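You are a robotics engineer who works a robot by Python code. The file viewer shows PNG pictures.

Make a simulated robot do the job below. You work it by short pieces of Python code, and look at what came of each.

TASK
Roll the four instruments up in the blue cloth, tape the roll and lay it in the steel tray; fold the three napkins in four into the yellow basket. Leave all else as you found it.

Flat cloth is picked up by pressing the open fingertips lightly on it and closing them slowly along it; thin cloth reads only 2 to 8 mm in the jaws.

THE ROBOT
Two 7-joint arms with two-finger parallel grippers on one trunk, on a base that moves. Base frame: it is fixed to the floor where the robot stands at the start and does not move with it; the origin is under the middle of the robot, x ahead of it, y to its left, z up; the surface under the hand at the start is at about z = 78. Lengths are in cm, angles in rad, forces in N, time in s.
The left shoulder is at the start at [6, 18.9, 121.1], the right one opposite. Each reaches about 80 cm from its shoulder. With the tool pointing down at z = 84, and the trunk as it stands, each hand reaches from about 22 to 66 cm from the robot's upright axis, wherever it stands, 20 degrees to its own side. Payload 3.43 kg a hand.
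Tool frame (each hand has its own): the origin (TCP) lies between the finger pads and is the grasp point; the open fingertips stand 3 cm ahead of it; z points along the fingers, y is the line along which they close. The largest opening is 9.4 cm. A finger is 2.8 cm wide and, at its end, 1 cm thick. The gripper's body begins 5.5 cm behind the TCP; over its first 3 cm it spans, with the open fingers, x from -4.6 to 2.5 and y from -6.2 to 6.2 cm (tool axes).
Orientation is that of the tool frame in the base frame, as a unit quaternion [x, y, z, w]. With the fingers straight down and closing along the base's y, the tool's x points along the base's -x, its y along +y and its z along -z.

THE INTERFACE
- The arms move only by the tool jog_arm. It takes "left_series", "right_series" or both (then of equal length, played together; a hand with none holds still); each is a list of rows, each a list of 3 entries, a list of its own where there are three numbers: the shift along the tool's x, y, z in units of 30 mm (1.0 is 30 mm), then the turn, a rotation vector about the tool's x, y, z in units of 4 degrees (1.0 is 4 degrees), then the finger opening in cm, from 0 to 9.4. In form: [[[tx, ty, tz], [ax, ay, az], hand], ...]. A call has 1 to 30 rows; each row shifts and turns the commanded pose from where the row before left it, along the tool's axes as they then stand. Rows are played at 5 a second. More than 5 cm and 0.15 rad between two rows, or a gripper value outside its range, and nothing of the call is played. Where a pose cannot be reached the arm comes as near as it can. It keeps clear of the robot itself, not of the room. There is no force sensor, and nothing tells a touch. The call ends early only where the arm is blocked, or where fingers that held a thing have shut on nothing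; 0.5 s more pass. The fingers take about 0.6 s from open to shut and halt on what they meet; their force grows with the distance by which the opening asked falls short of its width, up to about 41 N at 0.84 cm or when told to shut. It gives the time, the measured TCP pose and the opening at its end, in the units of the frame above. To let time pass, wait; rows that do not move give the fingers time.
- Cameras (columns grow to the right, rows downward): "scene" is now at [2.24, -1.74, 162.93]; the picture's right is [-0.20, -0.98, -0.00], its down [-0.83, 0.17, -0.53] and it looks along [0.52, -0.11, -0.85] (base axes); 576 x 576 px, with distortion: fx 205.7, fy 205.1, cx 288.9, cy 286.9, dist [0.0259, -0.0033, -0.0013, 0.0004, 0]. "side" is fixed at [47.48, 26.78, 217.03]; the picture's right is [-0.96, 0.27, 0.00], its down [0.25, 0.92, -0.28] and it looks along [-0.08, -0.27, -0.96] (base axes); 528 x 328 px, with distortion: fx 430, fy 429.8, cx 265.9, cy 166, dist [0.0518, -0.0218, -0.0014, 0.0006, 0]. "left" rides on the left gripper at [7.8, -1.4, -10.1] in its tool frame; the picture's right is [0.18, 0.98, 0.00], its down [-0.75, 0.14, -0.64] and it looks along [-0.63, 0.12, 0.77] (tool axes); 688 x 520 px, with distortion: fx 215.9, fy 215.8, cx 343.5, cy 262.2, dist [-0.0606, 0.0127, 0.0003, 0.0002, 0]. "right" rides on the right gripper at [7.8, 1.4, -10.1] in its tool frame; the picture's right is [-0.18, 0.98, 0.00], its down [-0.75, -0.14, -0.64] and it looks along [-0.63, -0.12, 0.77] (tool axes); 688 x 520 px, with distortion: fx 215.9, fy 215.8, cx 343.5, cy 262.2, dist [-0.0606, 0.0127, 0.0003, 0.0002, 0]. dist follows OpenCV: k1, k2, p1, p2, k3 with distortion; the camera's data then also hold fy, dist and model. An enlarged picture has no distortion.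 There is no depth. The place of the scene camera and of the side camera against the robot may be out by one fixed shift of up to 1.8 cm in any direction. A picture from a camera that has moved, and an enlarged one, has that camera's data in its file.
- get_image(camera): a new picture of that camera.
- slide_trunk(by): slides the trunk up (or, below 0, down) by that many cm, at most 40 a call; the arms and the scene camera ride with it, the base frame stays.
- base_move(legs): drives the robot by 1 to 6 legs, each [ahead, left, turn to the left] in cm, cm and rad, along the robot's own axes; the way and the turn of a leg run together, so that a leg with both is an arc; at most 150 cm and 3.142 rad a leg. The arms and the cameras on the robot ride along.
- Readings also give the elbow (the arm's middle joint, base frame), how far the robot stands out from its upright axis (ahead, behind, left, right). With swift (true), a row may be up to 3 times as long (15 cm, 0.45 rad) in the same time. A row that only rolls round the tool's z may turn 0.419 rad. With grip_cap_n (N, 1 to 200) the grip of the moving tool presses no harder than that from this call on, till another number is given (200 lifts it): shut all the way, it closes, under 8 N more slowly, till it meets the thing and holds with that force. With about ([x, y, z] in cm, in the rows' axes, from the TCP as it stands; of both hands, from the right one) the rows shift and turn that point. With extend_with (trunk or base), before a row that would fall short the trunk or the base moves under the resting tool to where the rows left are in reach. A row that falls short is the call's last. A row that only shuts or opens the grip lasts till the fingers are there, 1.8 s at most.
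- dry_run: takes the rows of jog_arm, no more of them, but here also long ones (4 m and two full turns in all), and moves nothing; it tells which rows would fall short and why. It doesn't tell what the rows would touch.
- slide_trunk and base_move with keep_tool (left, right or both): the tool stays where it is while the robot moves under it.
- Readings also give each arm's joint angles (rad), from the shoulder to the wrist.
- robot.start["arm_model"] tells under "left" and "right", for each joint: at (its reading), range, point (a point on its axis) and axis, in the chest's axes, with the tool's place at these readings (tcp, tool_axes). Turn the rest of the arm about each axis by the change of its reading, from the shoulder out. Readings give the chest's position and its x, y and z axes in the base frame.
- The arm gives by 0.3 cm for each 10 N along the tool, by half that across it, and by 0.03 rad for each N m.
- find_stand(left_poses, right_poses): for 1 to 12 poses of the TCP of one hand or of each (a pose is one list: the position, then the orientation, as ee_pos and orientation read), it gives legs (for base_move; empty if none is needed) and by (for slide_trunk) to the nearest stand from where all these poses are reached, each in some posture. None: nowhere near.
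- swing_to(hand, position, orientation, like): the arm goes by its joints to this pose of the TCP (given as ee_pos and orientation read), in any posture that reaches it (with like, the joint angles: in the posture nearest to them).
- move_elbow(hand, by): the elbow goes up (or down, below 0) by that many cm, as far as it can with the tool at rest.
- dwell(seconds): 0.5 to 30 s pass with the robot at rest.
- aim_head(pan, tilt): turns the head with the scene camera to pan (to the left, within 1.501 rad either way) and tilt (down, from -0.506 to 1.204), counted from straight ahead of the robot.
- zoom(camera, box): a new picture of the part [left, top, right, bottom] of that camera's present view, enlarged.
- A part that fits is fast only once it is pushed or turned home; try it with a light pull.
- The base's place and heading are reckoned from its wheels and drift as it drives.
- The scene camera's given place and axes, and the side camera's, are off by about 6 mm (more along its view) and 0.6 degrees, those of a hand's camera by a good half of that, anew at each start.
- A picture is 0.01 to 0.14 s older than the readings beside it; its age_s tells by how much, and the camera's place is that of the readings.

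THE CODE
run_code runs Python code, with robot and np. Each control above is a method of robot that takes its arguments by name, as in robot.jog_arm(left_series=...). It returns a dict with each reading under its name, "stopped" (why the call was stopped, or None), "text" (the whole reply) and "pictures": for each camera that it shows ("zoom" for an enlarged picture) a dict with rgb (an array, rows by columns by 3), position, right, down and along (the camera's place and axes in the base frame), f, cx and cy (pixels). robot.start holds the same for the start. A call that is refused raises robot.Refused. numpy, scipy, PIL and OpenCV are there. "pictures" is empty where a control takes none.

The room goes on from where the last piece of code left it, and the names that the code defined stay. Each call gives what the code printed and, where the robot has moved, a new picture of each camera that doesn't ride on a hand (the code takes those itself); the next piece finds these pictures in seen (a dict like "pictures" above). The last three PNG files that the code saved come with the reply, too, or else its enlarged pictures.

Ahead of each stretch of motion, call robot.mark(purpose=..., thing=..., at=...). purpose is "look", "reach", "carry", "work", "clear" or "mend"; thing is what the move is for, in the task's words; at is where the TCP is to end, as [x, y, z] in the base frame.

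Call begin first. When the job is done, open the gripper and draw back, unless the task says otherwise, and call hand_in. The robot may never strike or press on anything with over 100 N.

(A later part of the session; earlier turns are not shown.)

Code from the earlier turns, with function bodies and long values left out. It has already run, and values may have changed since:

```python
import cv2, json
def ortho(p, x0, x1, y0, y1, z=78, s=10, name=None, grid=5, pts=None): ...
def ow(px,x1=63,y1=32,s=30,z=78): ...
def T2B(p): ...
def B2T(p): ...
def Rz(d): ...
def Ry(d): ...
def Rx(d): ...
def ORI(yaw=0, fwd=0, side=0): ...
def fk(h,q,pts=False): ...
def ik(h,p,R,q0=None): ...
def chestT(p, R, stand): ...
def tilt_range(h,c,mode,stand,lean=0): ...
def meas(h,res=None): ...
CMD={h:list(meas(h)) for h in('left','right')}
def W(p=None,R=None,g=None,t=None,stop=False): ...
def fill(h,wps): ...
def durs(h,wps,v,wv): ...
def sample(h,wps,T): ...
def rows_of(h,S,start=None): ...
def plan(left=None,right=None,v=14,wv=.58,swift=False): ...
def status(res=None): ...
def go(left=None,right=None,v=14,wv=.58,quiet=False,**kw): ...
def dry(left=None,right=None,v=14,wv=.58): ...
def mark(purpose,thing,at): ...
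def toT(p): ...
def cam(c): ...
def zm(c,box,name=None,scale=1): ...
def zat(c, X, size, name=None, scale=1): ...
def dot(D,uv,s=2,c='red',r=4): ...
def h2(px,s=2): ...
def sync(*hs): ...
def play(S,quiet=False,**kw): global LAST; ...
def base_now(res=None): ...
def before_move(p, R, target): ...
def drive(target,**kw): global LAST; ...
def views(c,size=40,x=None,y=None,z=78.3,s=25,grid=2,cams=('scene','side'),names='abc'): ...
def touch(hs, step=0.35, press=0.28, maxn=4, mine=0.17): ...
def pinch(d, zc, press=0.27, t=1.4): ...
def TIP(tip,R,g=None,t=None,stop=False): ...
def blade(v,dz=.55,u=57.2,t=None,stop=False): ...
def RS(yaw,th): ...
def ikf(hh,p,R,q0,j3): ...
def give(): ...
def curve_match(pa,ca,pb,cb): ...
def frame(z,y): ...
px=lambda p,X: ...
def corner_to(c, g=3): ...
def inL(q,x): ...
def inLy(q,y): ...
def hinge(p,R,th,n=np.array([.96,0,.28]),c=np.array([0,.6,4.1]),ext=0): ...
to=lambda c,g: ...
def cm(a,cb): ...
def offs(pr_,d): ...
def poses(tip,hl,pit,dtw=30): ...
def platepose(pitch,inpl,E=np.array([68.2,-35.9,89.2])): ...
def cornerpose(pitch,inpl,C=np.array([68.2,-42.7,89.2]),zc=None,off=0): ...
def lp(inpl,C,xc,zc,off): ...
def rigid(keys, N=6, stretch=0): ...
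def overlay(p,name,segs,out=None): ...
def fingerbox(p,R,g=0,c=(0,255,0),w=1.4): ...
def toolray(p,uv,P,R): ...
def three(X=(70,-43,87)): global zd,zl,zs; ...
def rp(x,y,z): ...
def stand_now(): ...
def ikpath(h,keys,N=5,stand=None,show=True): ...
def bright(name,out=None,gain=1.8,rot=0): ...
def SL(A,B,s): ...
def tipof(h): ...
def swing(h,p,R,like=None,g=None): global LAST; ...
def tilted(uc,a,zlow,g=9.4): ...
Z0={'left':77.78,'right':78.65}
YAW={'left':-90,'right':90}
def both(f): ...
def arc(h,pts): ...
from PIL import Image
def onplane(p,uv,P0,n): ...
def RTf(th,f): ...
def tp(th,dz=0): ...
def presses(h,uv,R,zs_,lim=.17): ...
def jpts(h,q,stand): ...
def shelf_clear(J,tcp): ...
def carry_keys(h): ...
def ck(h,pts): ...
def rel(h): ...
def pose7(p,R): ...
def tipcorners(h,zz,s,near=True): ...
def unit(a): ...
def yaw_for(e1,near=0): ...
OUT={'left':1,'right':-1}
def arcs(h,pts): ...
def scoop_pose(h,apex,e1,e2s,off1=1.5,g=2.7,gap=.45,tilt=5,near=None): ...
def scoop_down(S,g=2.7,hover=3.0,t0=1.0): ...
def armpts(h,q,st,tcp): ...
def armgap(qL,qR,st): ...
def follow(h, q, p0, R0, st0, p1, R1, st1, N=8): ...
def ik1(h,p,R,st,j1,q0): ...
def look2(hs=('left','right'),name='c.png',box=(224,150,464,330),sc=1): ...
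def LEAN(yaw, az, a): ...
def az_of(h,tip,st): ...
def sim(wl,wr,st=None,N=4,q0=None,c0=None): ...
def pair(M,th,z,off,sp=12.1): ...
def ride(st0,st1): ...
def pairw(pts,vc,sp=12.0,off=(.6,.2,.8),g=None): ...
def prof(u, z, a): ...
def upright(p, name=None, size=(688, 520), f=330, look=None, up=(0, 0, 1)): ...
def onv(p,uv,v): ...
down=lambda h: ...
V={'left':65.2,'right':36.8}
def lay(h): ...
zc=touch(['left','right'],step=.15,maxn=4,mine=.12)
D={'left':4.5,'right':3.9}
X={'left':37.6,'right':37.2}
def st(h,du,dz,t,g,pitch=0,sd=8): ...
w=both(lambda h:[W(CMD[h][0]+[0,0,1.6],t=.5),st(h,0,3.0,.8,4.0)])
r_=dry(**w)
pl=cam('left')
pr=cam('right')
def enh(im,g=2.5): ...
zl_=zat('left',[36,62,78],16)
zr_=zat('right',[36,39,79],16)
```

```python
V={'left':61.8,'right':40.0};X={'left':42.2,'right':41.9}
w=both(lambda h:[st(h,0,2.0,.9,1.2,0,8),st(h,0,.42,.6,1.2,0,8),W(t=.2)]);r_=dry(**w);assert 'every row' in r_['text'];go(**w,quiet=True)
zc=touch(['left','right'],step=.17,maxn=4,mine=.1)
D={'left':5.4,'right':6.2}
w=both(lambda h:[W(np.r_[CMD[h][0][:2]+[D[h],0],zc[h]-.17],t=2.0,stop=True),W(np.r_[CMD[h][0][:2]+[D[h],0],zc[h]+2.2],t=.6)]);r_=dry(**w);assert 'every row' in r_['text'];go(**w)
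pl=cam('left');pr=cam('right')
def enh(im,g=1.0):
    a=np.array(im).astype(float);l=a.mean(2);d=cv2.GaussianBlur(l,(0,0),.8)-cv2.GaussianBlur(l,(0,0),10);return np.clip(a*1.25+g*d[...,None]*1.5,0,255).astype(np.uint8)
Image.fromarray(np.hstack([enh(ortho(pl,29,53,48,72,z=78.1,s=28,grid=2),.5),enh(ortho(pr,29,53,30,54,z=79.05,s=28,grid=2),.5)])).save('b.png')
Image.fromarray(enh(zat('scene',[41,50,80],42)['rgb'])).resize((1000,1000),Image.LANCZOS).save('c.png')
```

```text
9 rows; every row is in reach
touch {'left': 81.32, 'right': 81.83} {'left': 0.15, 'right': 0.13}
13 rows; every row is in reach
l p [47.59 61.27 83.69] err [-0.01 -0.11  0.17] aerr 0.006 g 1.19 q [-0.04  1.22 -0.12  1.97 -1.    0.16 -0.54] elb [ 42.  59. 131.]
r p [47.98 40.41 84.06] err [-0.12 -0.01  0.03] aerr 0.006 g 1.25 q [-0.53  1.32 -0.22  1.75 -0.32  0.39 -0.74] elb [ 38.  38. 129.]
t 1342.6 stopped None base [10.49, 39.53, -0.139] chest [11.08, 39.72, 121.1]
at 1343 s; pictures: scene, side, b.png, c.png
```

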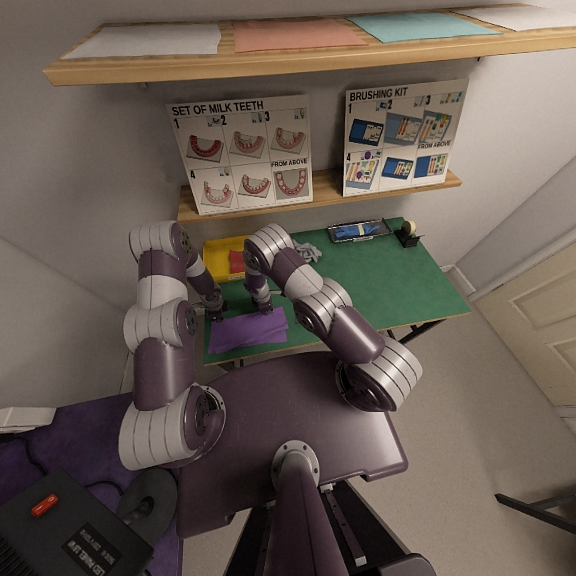

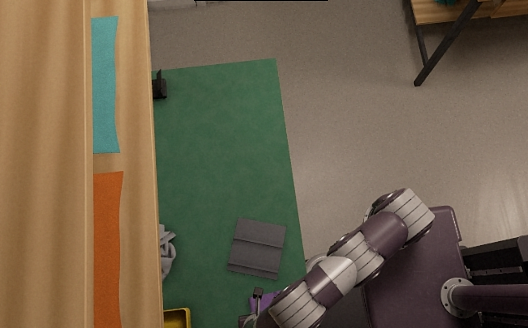

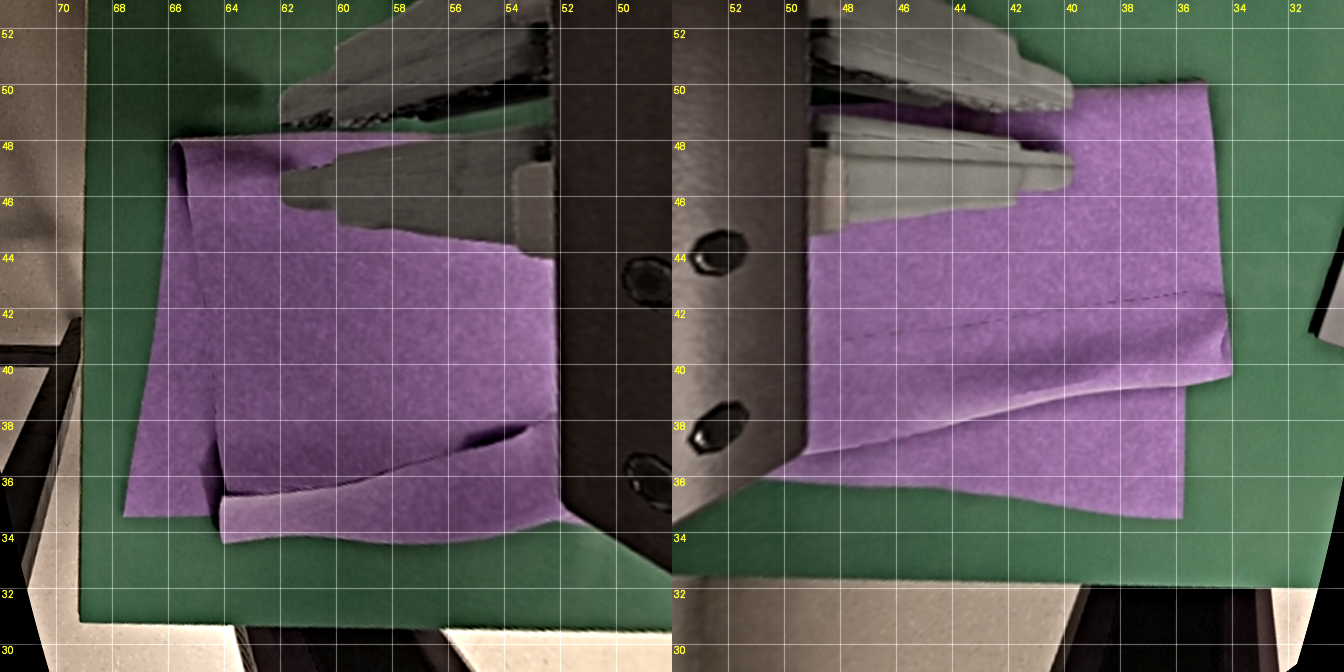

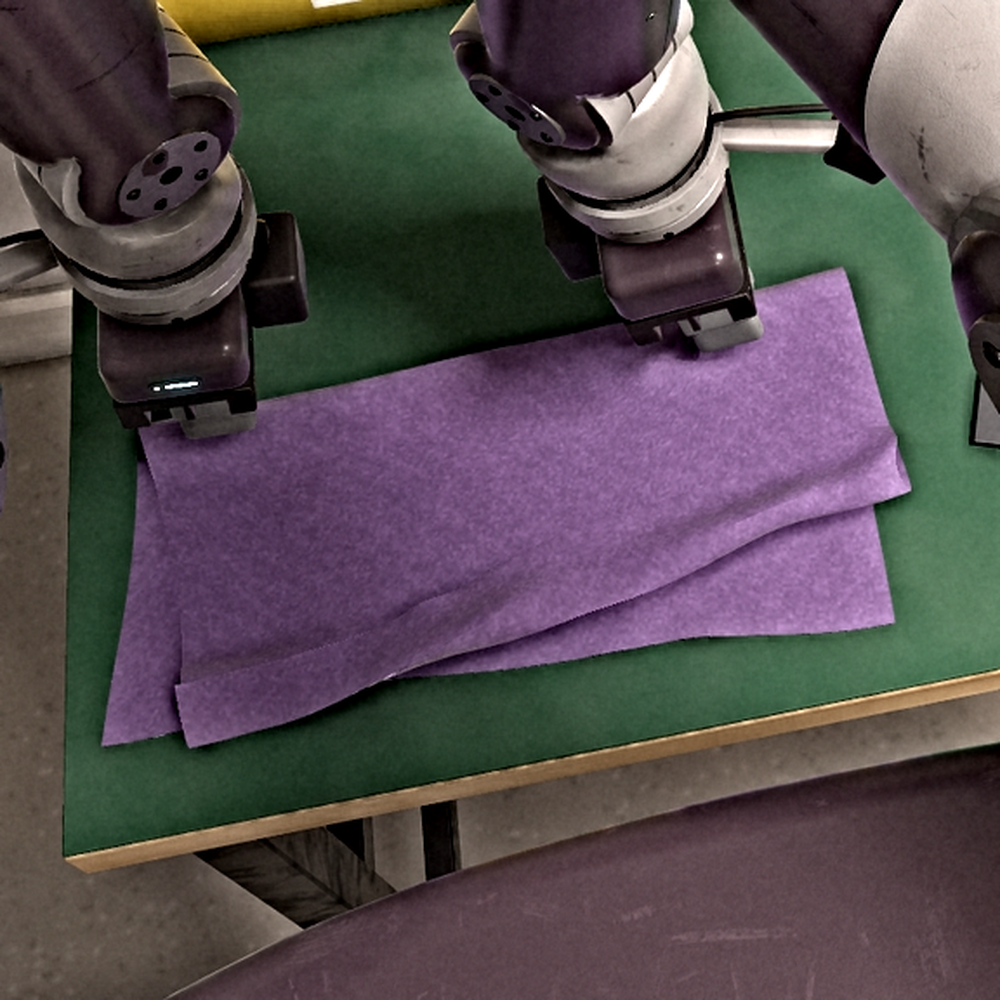

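```python
V['left']=62.0;X['left']=43.4
h='left';wl=[st(h,0,1.8,.8,1.2,0,8),st(h,0,.0,.6,1.2,0,8),W(t=.2)];r_=dry(left=wl);assert 'every row' in r_['text'];go(left=wl)
p=CMD[h][0].copy();z=meas(h)[0][2];print(z,z-p[2])
if z-p[2]<.2: p[2]=z-.25
wl=[W(p+[4.5,1.0,0],t=1.8,stop=True),W(p+[4.5,1.0,2.4],t=.6)];go(left=wl)
pl=cam('left');pr=cam('right')
Image.fromarray(np.hstack([enh(ortho(pl,29,53,48,72,z=78.1,s=28,grid=2),.5),enh(ortho(pr,29,53,30,54,z=79.05,s=28,grid=2),.5)])).save('b.png')
Image.fromarray(enh(zat('scene',[41,50,80],42)['rgb'])).resize((1000,1000),Image.LANCZOS).save('c.png')
```

```text
8 rows; every row is in reach
l p [43.3  61.49 81.06] err [-0.1  -0.09  0.31] aerr 0.005 g 1.19 q [-0.03  1.05  0.32  1.82 -1.93  0.14  0.4 ] elb [ 41.  59. 129.]
r p [47.94 40.38 84.06] err [-0.16 -0.03  0.03] aerr 0.006 g 1.25 q [-0.53  1.32 -0.22  1.74 -0.32  0.39 -0.74] elb [ 38.  38. 129.]
t 1344.4 stopped None base [10.48, 39.53, -0.139] chest [11.01, 39.7, 121.11]
81.06 0.30919579377528805
l p [47.87 62.48 83.32] err [-0.03 -0.1   0.17] aerr 0.003 g 1.19 q [-0.    1.26 -0.17  1.98 -1.06  0.16 -0.51] elb [ 42.  60. 130.]
r p [47.98 40.43 84.05] err [-0.12  0.01  0.02] aerr 0.006 g 1.25 q [-0.53  1.32 -0.22  1.75 -0.32  0.39 -0.74] elb [ 38.  38. 129.]
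t 1347.5 stopped None base [10.48, 39.53, -0.139] chest [11.08, 39.76, 121.11]
at 1347 s; pictures: scene, side, b.png, c.png
```

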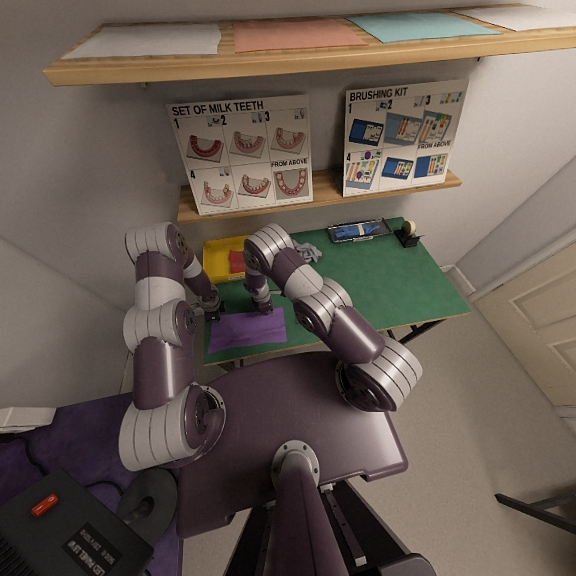

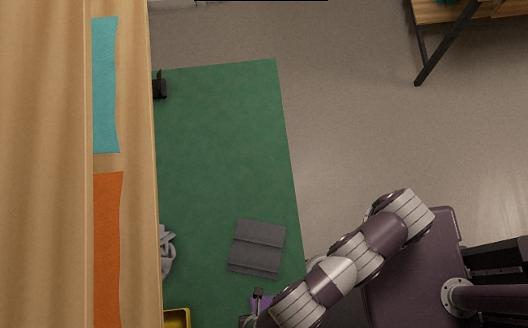

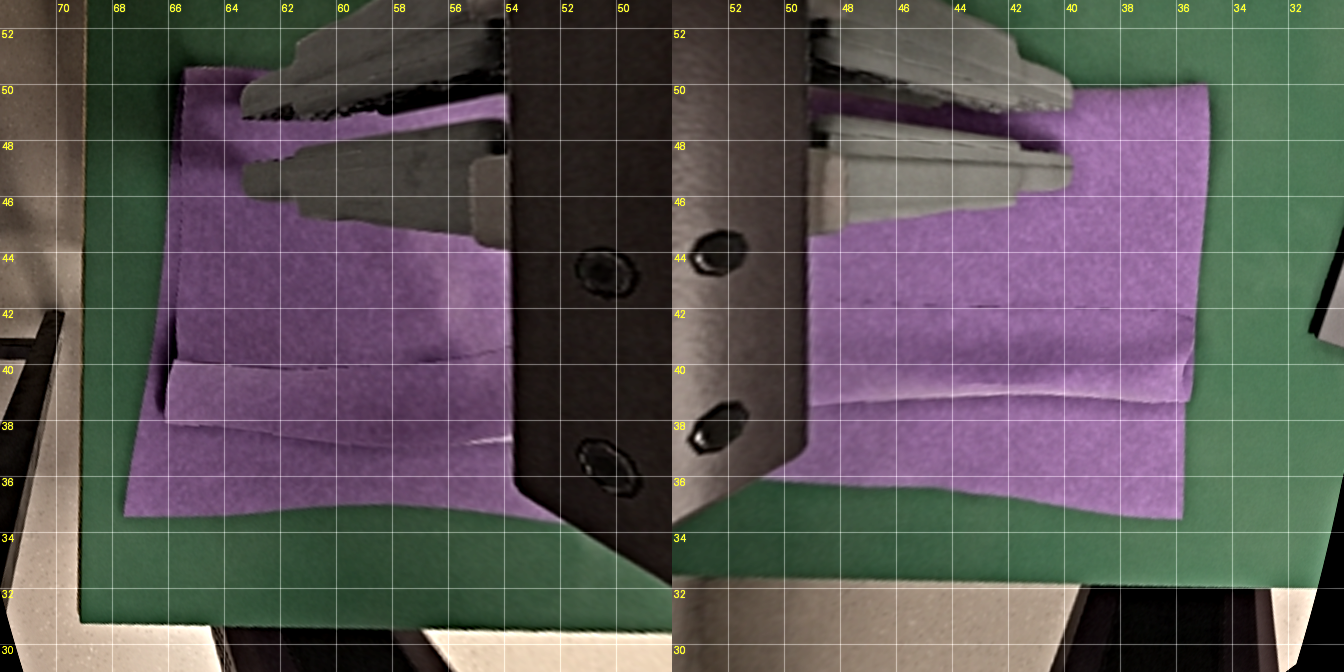

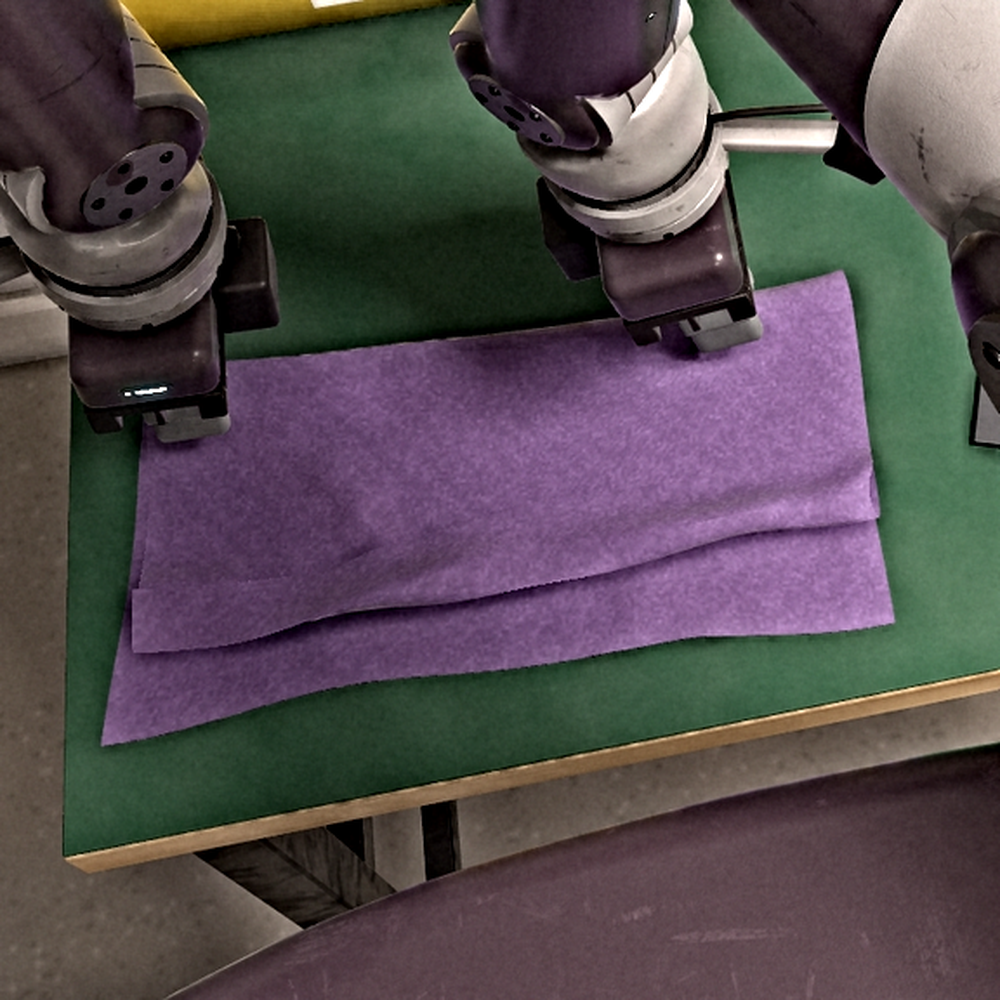

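```python
V={'left':64.2,'right':37.4};FAR={'left':40.1+3.0,'right':42.2+3.0};ZP={'left':-.05,'right':-.02};PB={'left':-.5,'right':0}
def sp_(h,g,dz,t):
    a=-np.degrees(.12/g)+PB[h]
    return TIP([FAR[h]-g/2,V[h],Z0[h]+ZP[h]+dz],ORI(YAW[h],a,7*OUT[h]),g,t=t)
w=both(lambda h:[sp_(h,3.0,2.0,.9),sp_(h,3.0,0,.7),W(t=.2)]);r_=dry(**w);assert 'every row' in r_['text'];go(**w)
look2(name='a.png',box=(214,120,474,315))
w=both(lambda h:[sp_(h,4.3,0,.6),sp_(h,5.6,0,.6)]);go(**w)
look2(name='b.png',box=(214,120,474,315))
Image.fromarray(enh(zat('scene',[41,50,80],42)['rgb'])).resize((1000,1000),Image.LANCZOS).save('c.png')
```

```text
10 rows; every row is in reach
l p [41.61 63.65 81.12] err [-0.14 -0.18  0.42] aerr 0.005 g 2.97 q [ 0.05  1.14  0.17  1.94 -2.06  0.14  0.46] elb [ 42.  61. 129.]
r p [43.72 37.76 81.86] err [-0.1  -0.01  0.25] aerr 0.007 g 3.04 q [-0.5   1.28 -0.11  1.86 -0.41  0.22 -0.66] elb [ 39.  37. 129.]
t 1349.7 stopped None base [10.48, 39.53, -0.139] chest [10.89, 39.72, 121.21]
l p [40.57 63.68 81.05] err [ 0.18 -0.15  0.34] aerr 0.014 g 5.64 q [ 0.05  0.98  0.46  1.83 -2.33  0.17  0.71] elb [ 41.  61. 129.]
r p [42.62 37.86 81.87] err [0.16 0.09 0.26] aerr 0.011 g 5.61 q [-0.53  1.25 -0.06  1.89 -0.61  0.17 -0.44] elb [ 38.  38. 129.]
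t 1351.2 stopped None base [10.49, 39.53, -0.139] chest [11.02, 39.72, 121.18]
at 1351 s; pictures: scene, side, a.png, b.png, c.png
```

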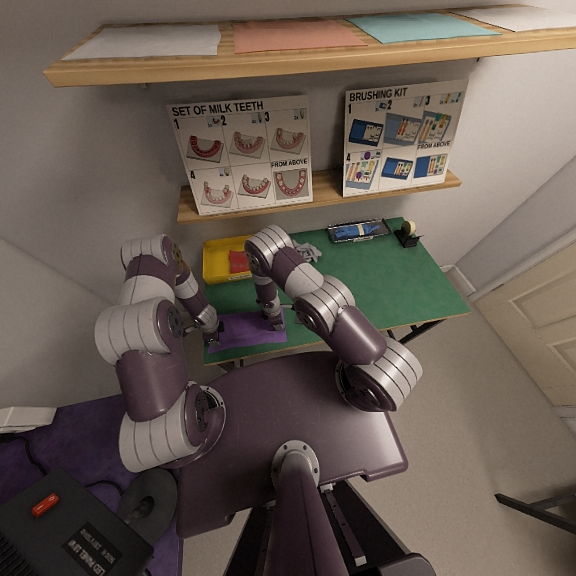

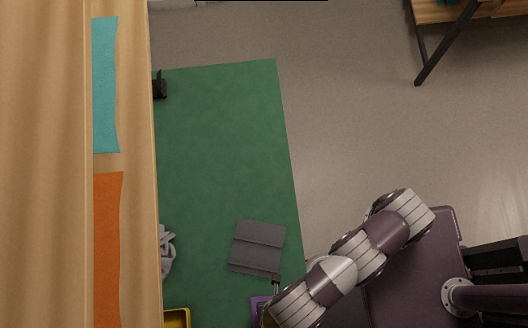

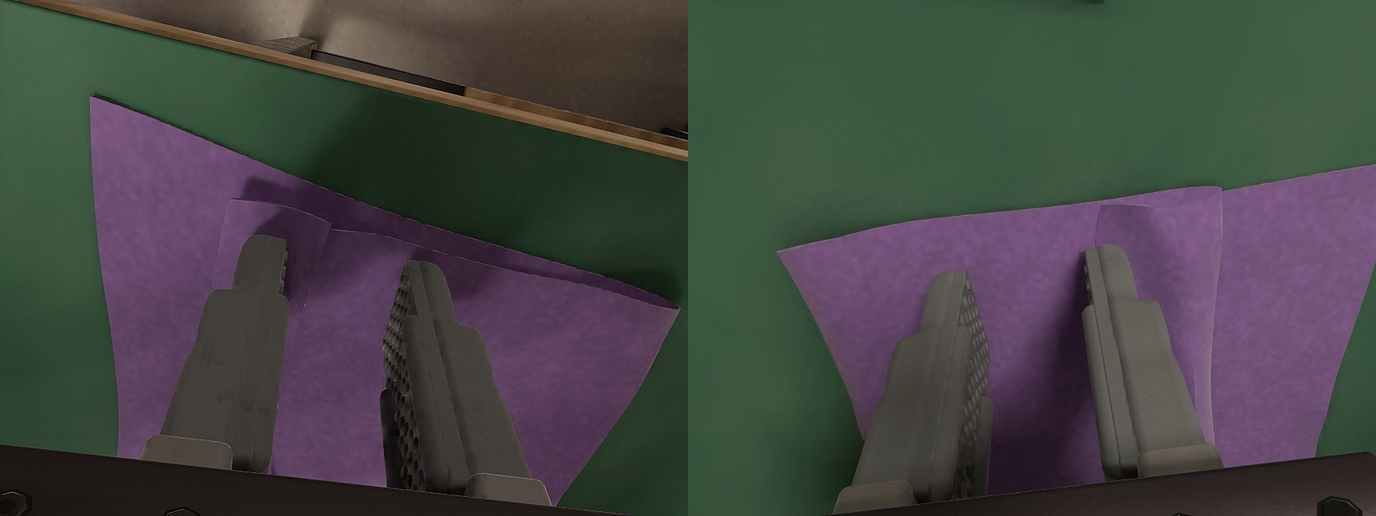

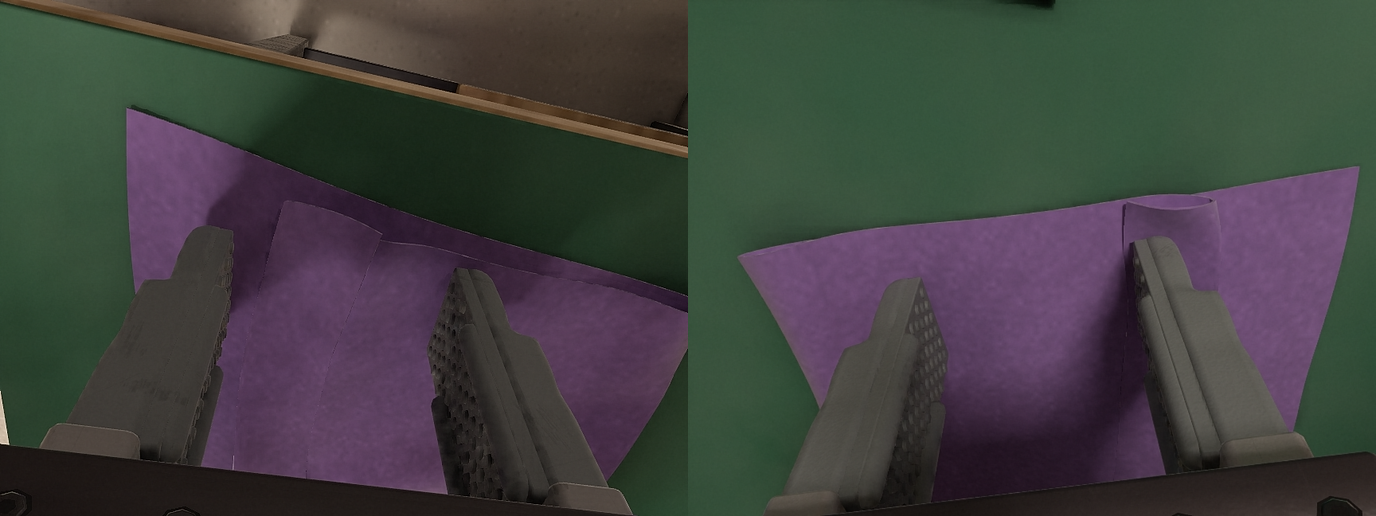

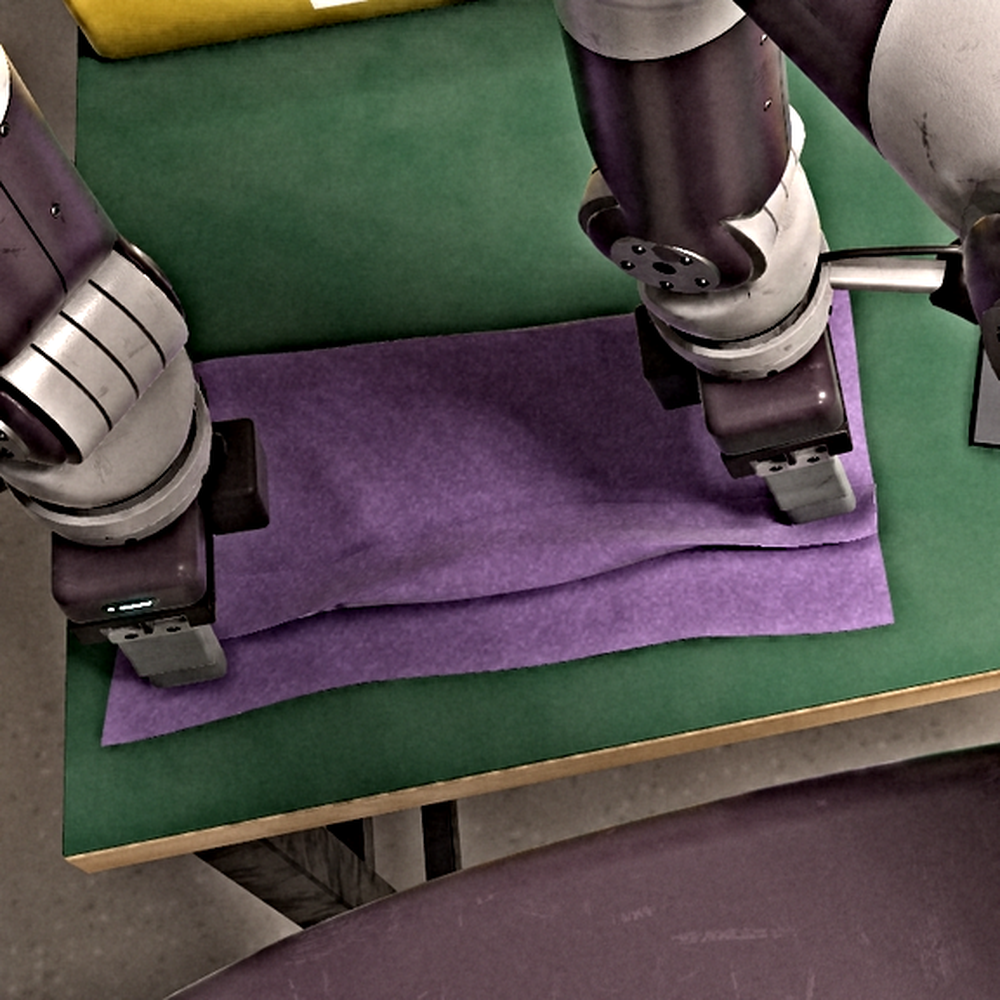

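```python
BI={'left':.02,'right':.12}
def sp_(h,g,dz,t):
    a=-np.degrees(BI[h]/g)
    return TIP([FAR[h]-g/2,V[h],Z0[h]+ZP[h]+dz],ORI(YAW[h],a,(9 if h=='left' else 7)*OUT[h]),g,t=t)
FAR['left']=43.3
wl=[sp_('left',5.6,1.2,.4),sp_('left',3.0,1.2,.6),sp_('left',3.0,0,.6),W(t=.2),sp_('left',4.3,0,.6),sp_('left',5.6,0,.6)]
r_=dry(left=wl);assert 'every row' in r_['text'];go(left=wl)
look2(name='b.png',box=(214,120,474,315))
Image.fromarray(enh(zat('scene',[41,50,80],42)['rgb'])).resize((1000,1000),Image.LANCZOS).save('c.png')
```

```text
15 rows; every row is in reach
l p [40.56 63.63 81.13] err [ 0.05 -0.1   0.44] aerr 0.008 g 5.58 q [ 0.03  0.97  0.47  1.83 -2.3   0.2   0.71] elb [ 41.  61. 129.]
r p [42.56 37.83 81.86] err [0.1  0.06 0.25] aerr 0.009 g 5.61 q [-0.53  1.25 -0.06  1.89 -0.61  0.17 -0.44] elb [ 38.  38. 129.]
t 1354.4 stopped None base [10.48, 39.53, -0.139] chest [11.01, 39.72, 121.18]
at 1354 s; pictures: scene, side, b.png, c.png
```

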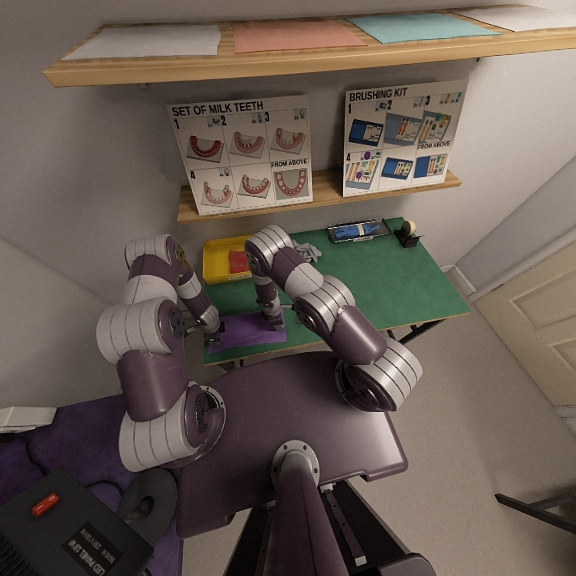

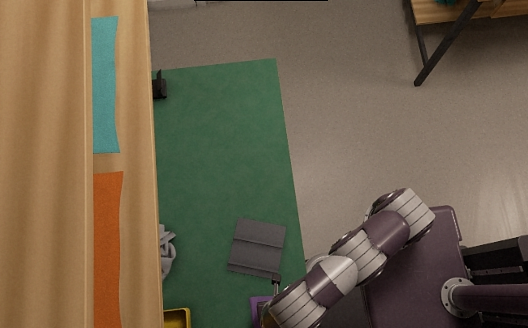

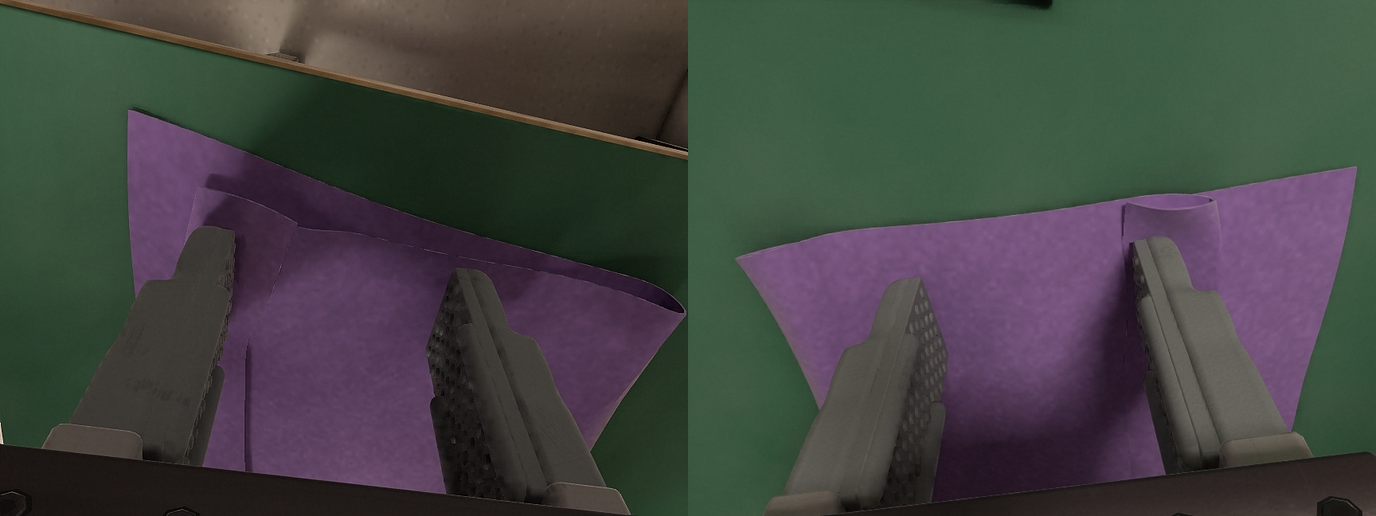

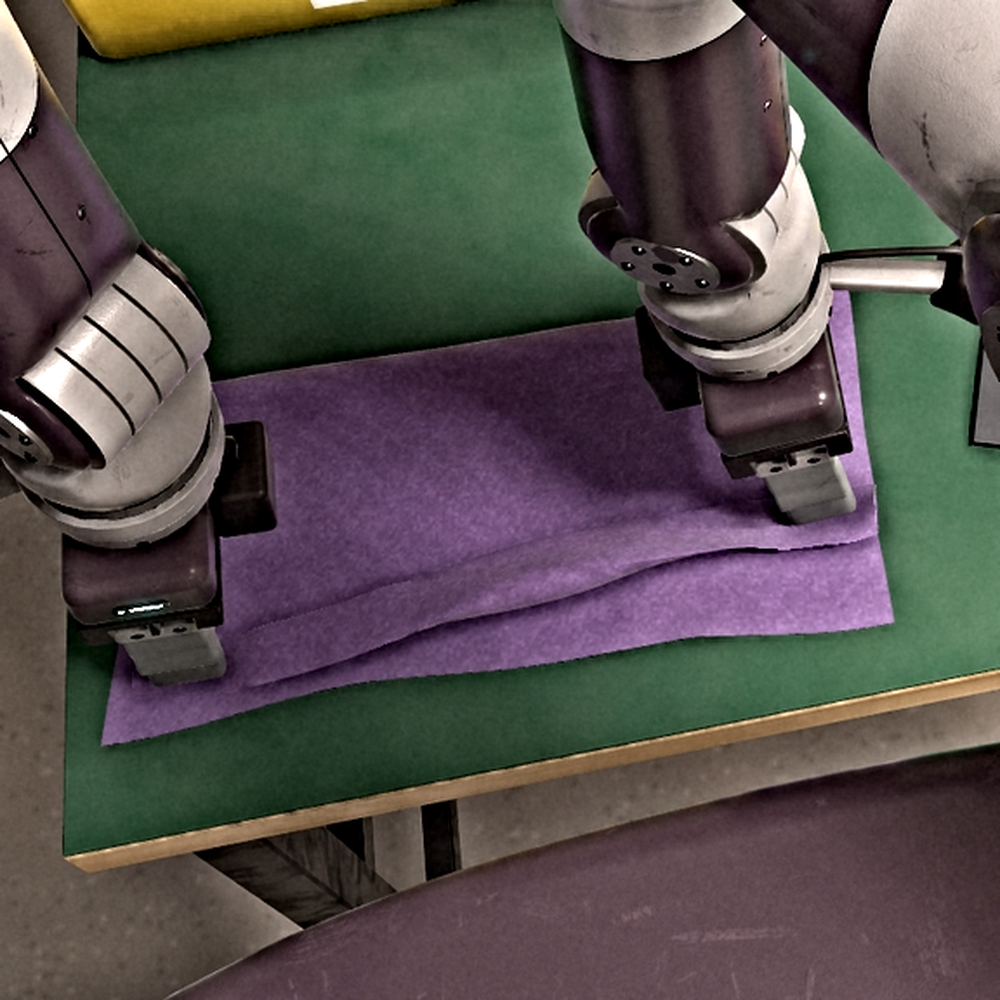

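```python
BI={'left':.095,'right':.10};ZP['left']=-.15
wl=[sp_('left',5.6,0,.4)];wr=[sp_('right',5.6,0,.4)]
for g,f in((7.5,44.0),(9.4,44.7)):
    FAR['left']=f;wl.append(sp_('left',g,0,.8));wr.append(sp_('right',g,0,.8))
r_=dry(left=wl,right=wr);assert 'every row' in r_['text'];go(left=wl,right=wr)
look2(name='b.png',box=(194,110,494,335))
Image.fromarray(enh(zat('scene',[41,50,80],42)['rgb'])).resize((1000,1000),Image.LANCZOS).save('c.png')
```

```text
10 rows; every row is in reach
l p [40.   63.52 81.08] err [-0.03 -0.21  0.49] aerr 0.004 g 9.34 q [ 0.02  0.96  0.49  1.83 -2.3   0.21  0.72] elb [ 40.  60. 129.]
r p [40.65 37.89 81.82] err [0.12 0.12 0.21] aerr 0.010 g 9.41 q [-0.56  1.16  0.09  1.88 -0.91  0.13 -0.1 ] elb [ 37.  38. 129.]
t 1356.8 stopped None base [10.48, 39.53, -0.139] chest [10.98, 39.71, 121.18]
at 1357 s; pictures: scene, side, b.png, c.png
```

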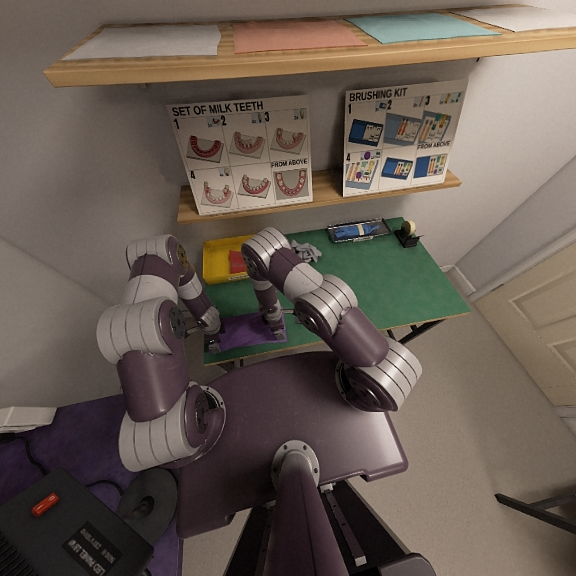

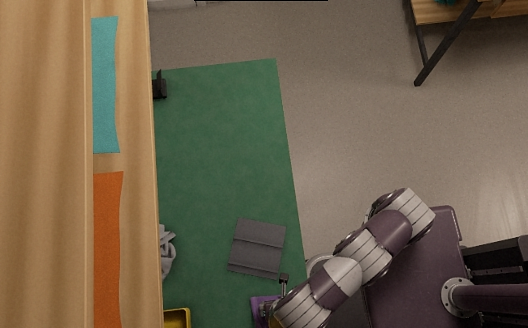

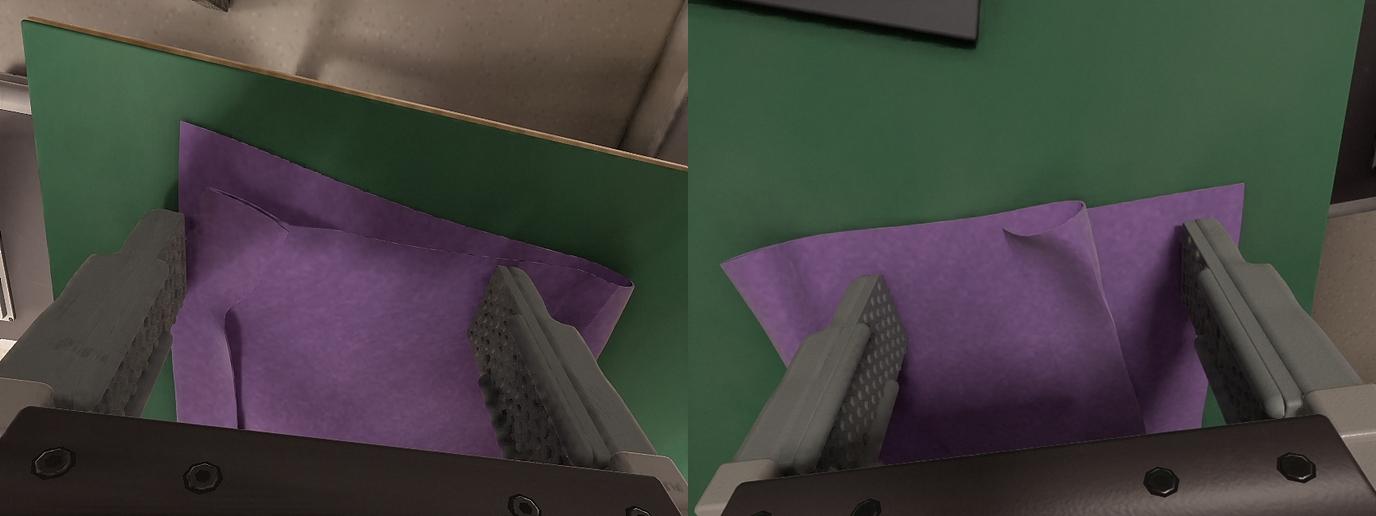

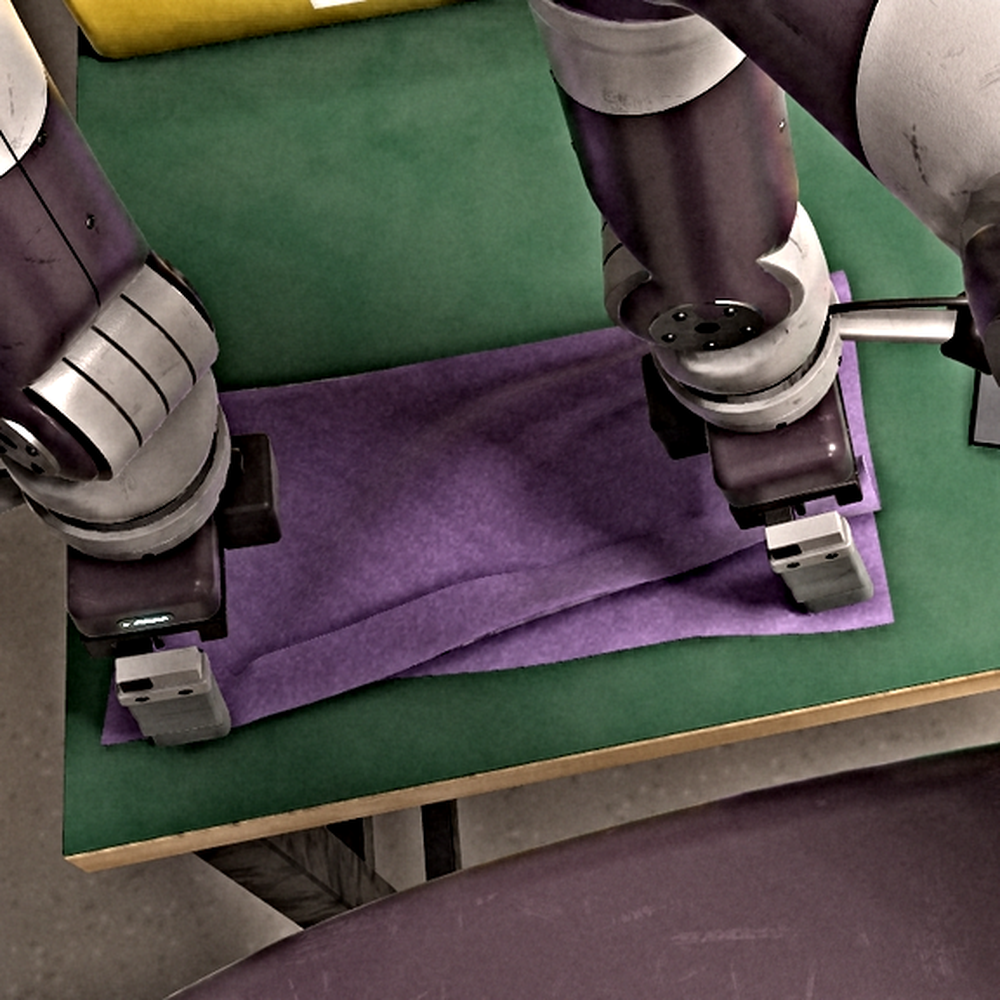

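```python
V={'left':64.2,'right':36.8};X={'left':46.6,'right':48.7}
w=both(lambda h:[W(CMD[h][0]+[0,0,1.8],t=.5),st(h,0,3.0,1.2,4.0,-1.5,7)]);r_=dry(**w);assert 'every row' in r_['text'];go(**w)
pl=cam('left');pr=cam('right')
Image.fromarray(np.hstack([enh(ortho(pl,29,55,48,72,z=78.05,s=28,grid=2),.5),enh(ortho(pr,29,55,30,54,z=78.9,s=28,grid=2),.5)])).save('b.png')
Image.fromarray(enh(zat('scene',[41,50,80],42)['rgb'])).resize((1000,1000),Image.LANCZOS).save('c.png')
```

```text
9 rows; every row is in reach
l p [46.53 63.64 83.9 ] err [-0.14 -0.19  0.14] aerr 0.005 g 3.99 q [ 0.04  1.25 -0.2   2.04 -1.03  0.14 -0.58] elb [ 42.  61. 131.]
r p [48.72 37.2  84.72] err [-0.06  0.03  0.09] aerr 0.002 g 3.99 q [-0.44  1.26 -0.17  1.76 -0.28  0.37 -0.86] elb [ 39.  35. 130.]
t 1359.0 stopped None base [10.48, 39.53, -0.139] chest [11.08, 39.75, 121.16]
at 1359 s; pictures: scene, side, b.png, c.png
```

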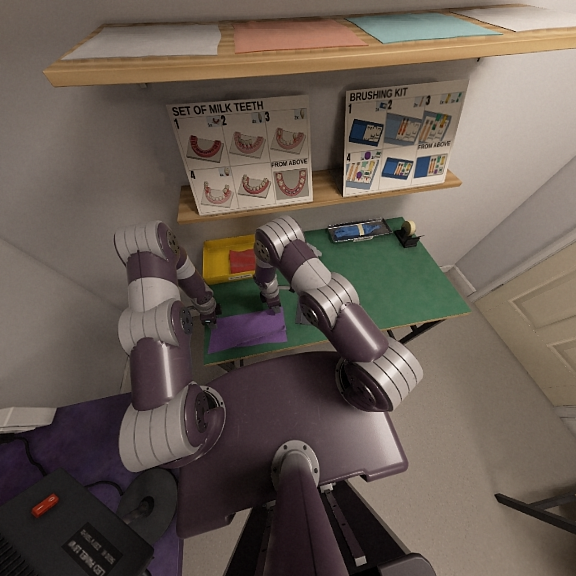

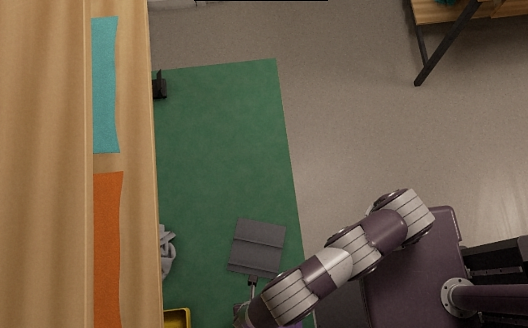

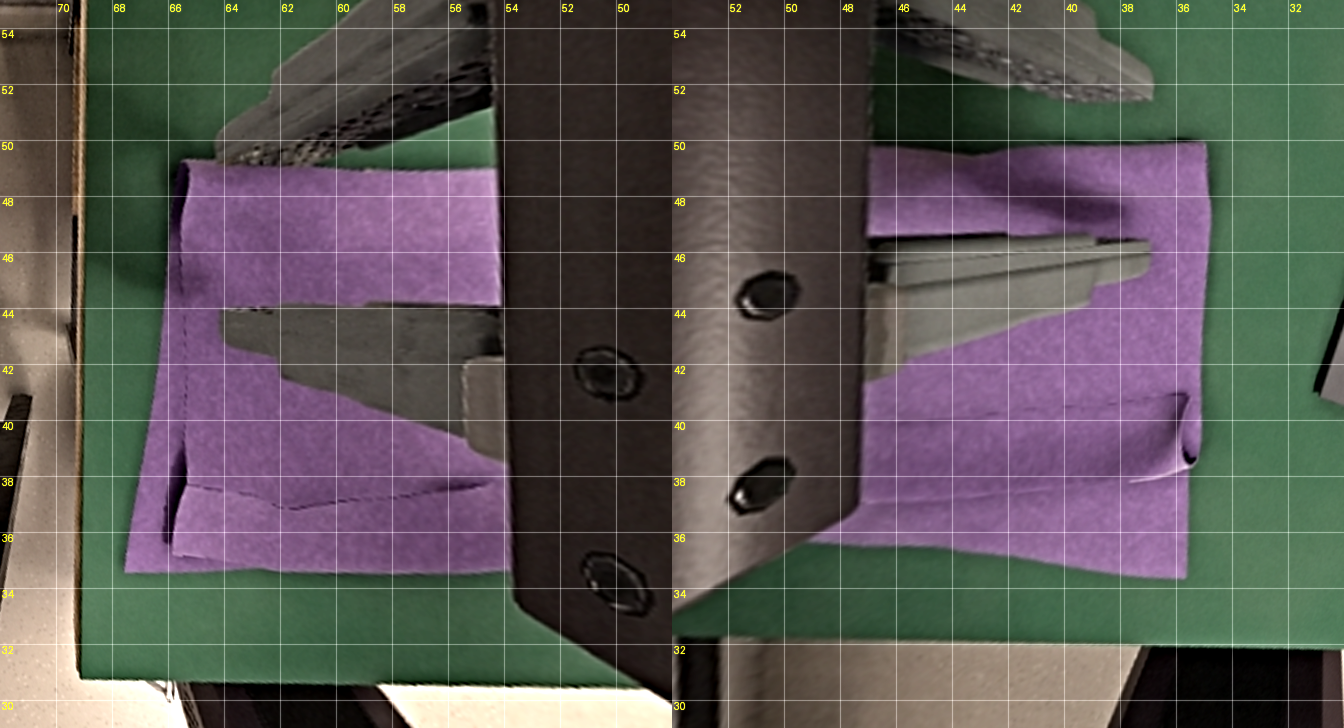

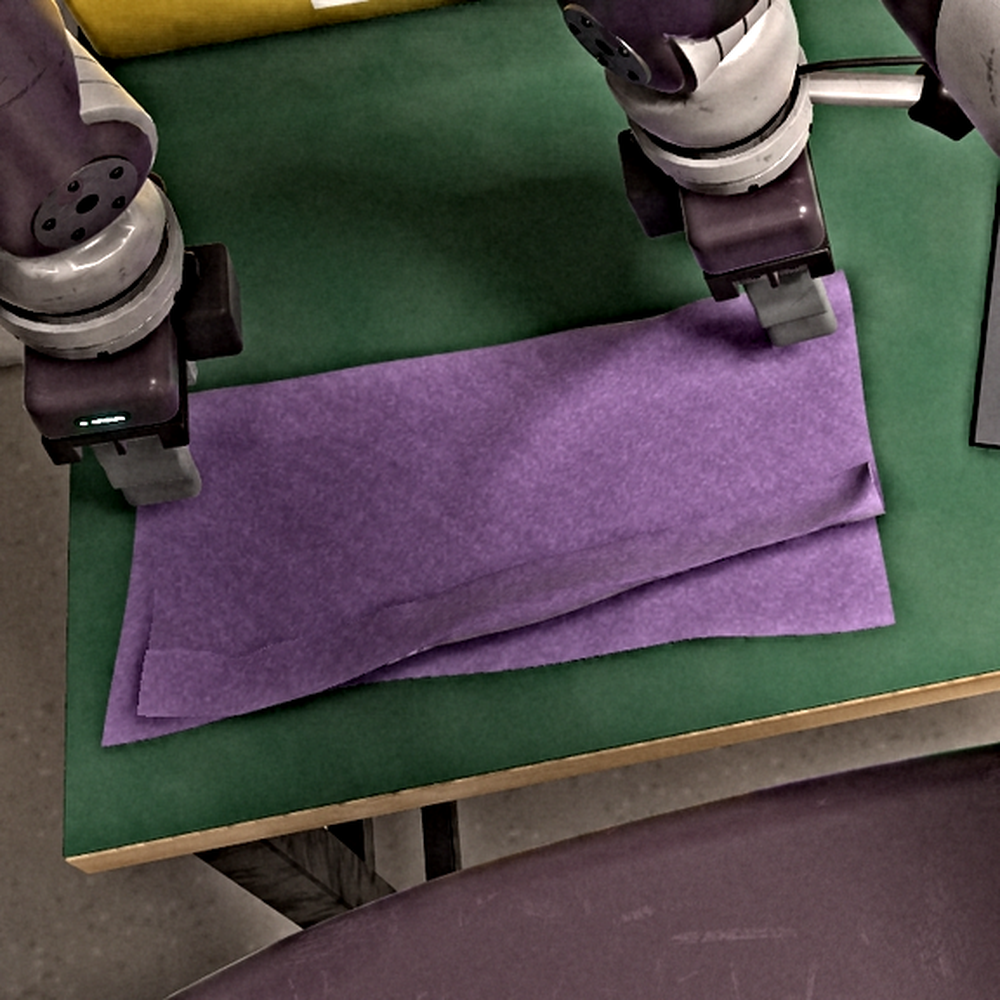

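```python
V={'left':64.3,'right':36.4};X={'left':47.1,'right':48.2};G={'left':3.6,'right':2.8};ZP={'left':-.05,'right':-.02}
w=both(lambda h:[st(h,0,1.2,.5,G[h],.8,5),st(h,0,ZP[h],.6,G[h],.8,5),W(t=.2)]);r_=dry(**w);assert 'every row' in r_['text'];go(**w)
zc={h:meas(h)[0][2] for h in CMD}
pinch({'left':[1.3,0],'right':[1.0,0]},{'left':zc['left']-.08,'right':zc['right']},press=.25,t=1.8)
look2(name='b.png')
Image.fromarray(enh(zat('scene',[41,50,80],42)['rgb'])).resize((1000,1000),Image.LANCZOS).save('c.png')
```

```text
7 rows; every row is in reach
l p [46.93 63.91 81.01] err [-0.13 -0.13  0.29] aerr 0.006 g 3.56 q [ 0.07  1.27 -0.08  1.92 -1.51  0.09 -0.12] elb [ 42.  62. 128.]
r p [48.12 36.69 81.81] err [-0.03  0.03  0.19] aerr 0.009 g 2.81 q [-0.42  1.31 -0.13  1.77 -0.36  0.23 -0.79] elb [ 40.  35. 128.]
t 1360.6 stopped None base [10.48, 39.53, -0.139] chest [11.0, 39.73, 121.19]
l p [47.9  63.88 80.95] err [-0.45 -0.16  0.27] aerr 0.004 g 0.2 q [ 0.07  1.34 -0.18  1.94 -1.15  0.09 -0.49] elb [ 43.  62. 128.]
r p [48.95 36.67 81.8 ] err [-0.21  0.    0.24] aerr 0.002 g 0.17 q [-0.42  1.32 -0.14  1.73 -0.33  0.26 -0.83] elb [ 40.  35. 128.]
t 1364.8 stopped None base [10.48, 39.53, -0.139] chest [10.92, 39.73, 121.19]
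at 1366 s; pictures: scene, side, b.png, c.png
```

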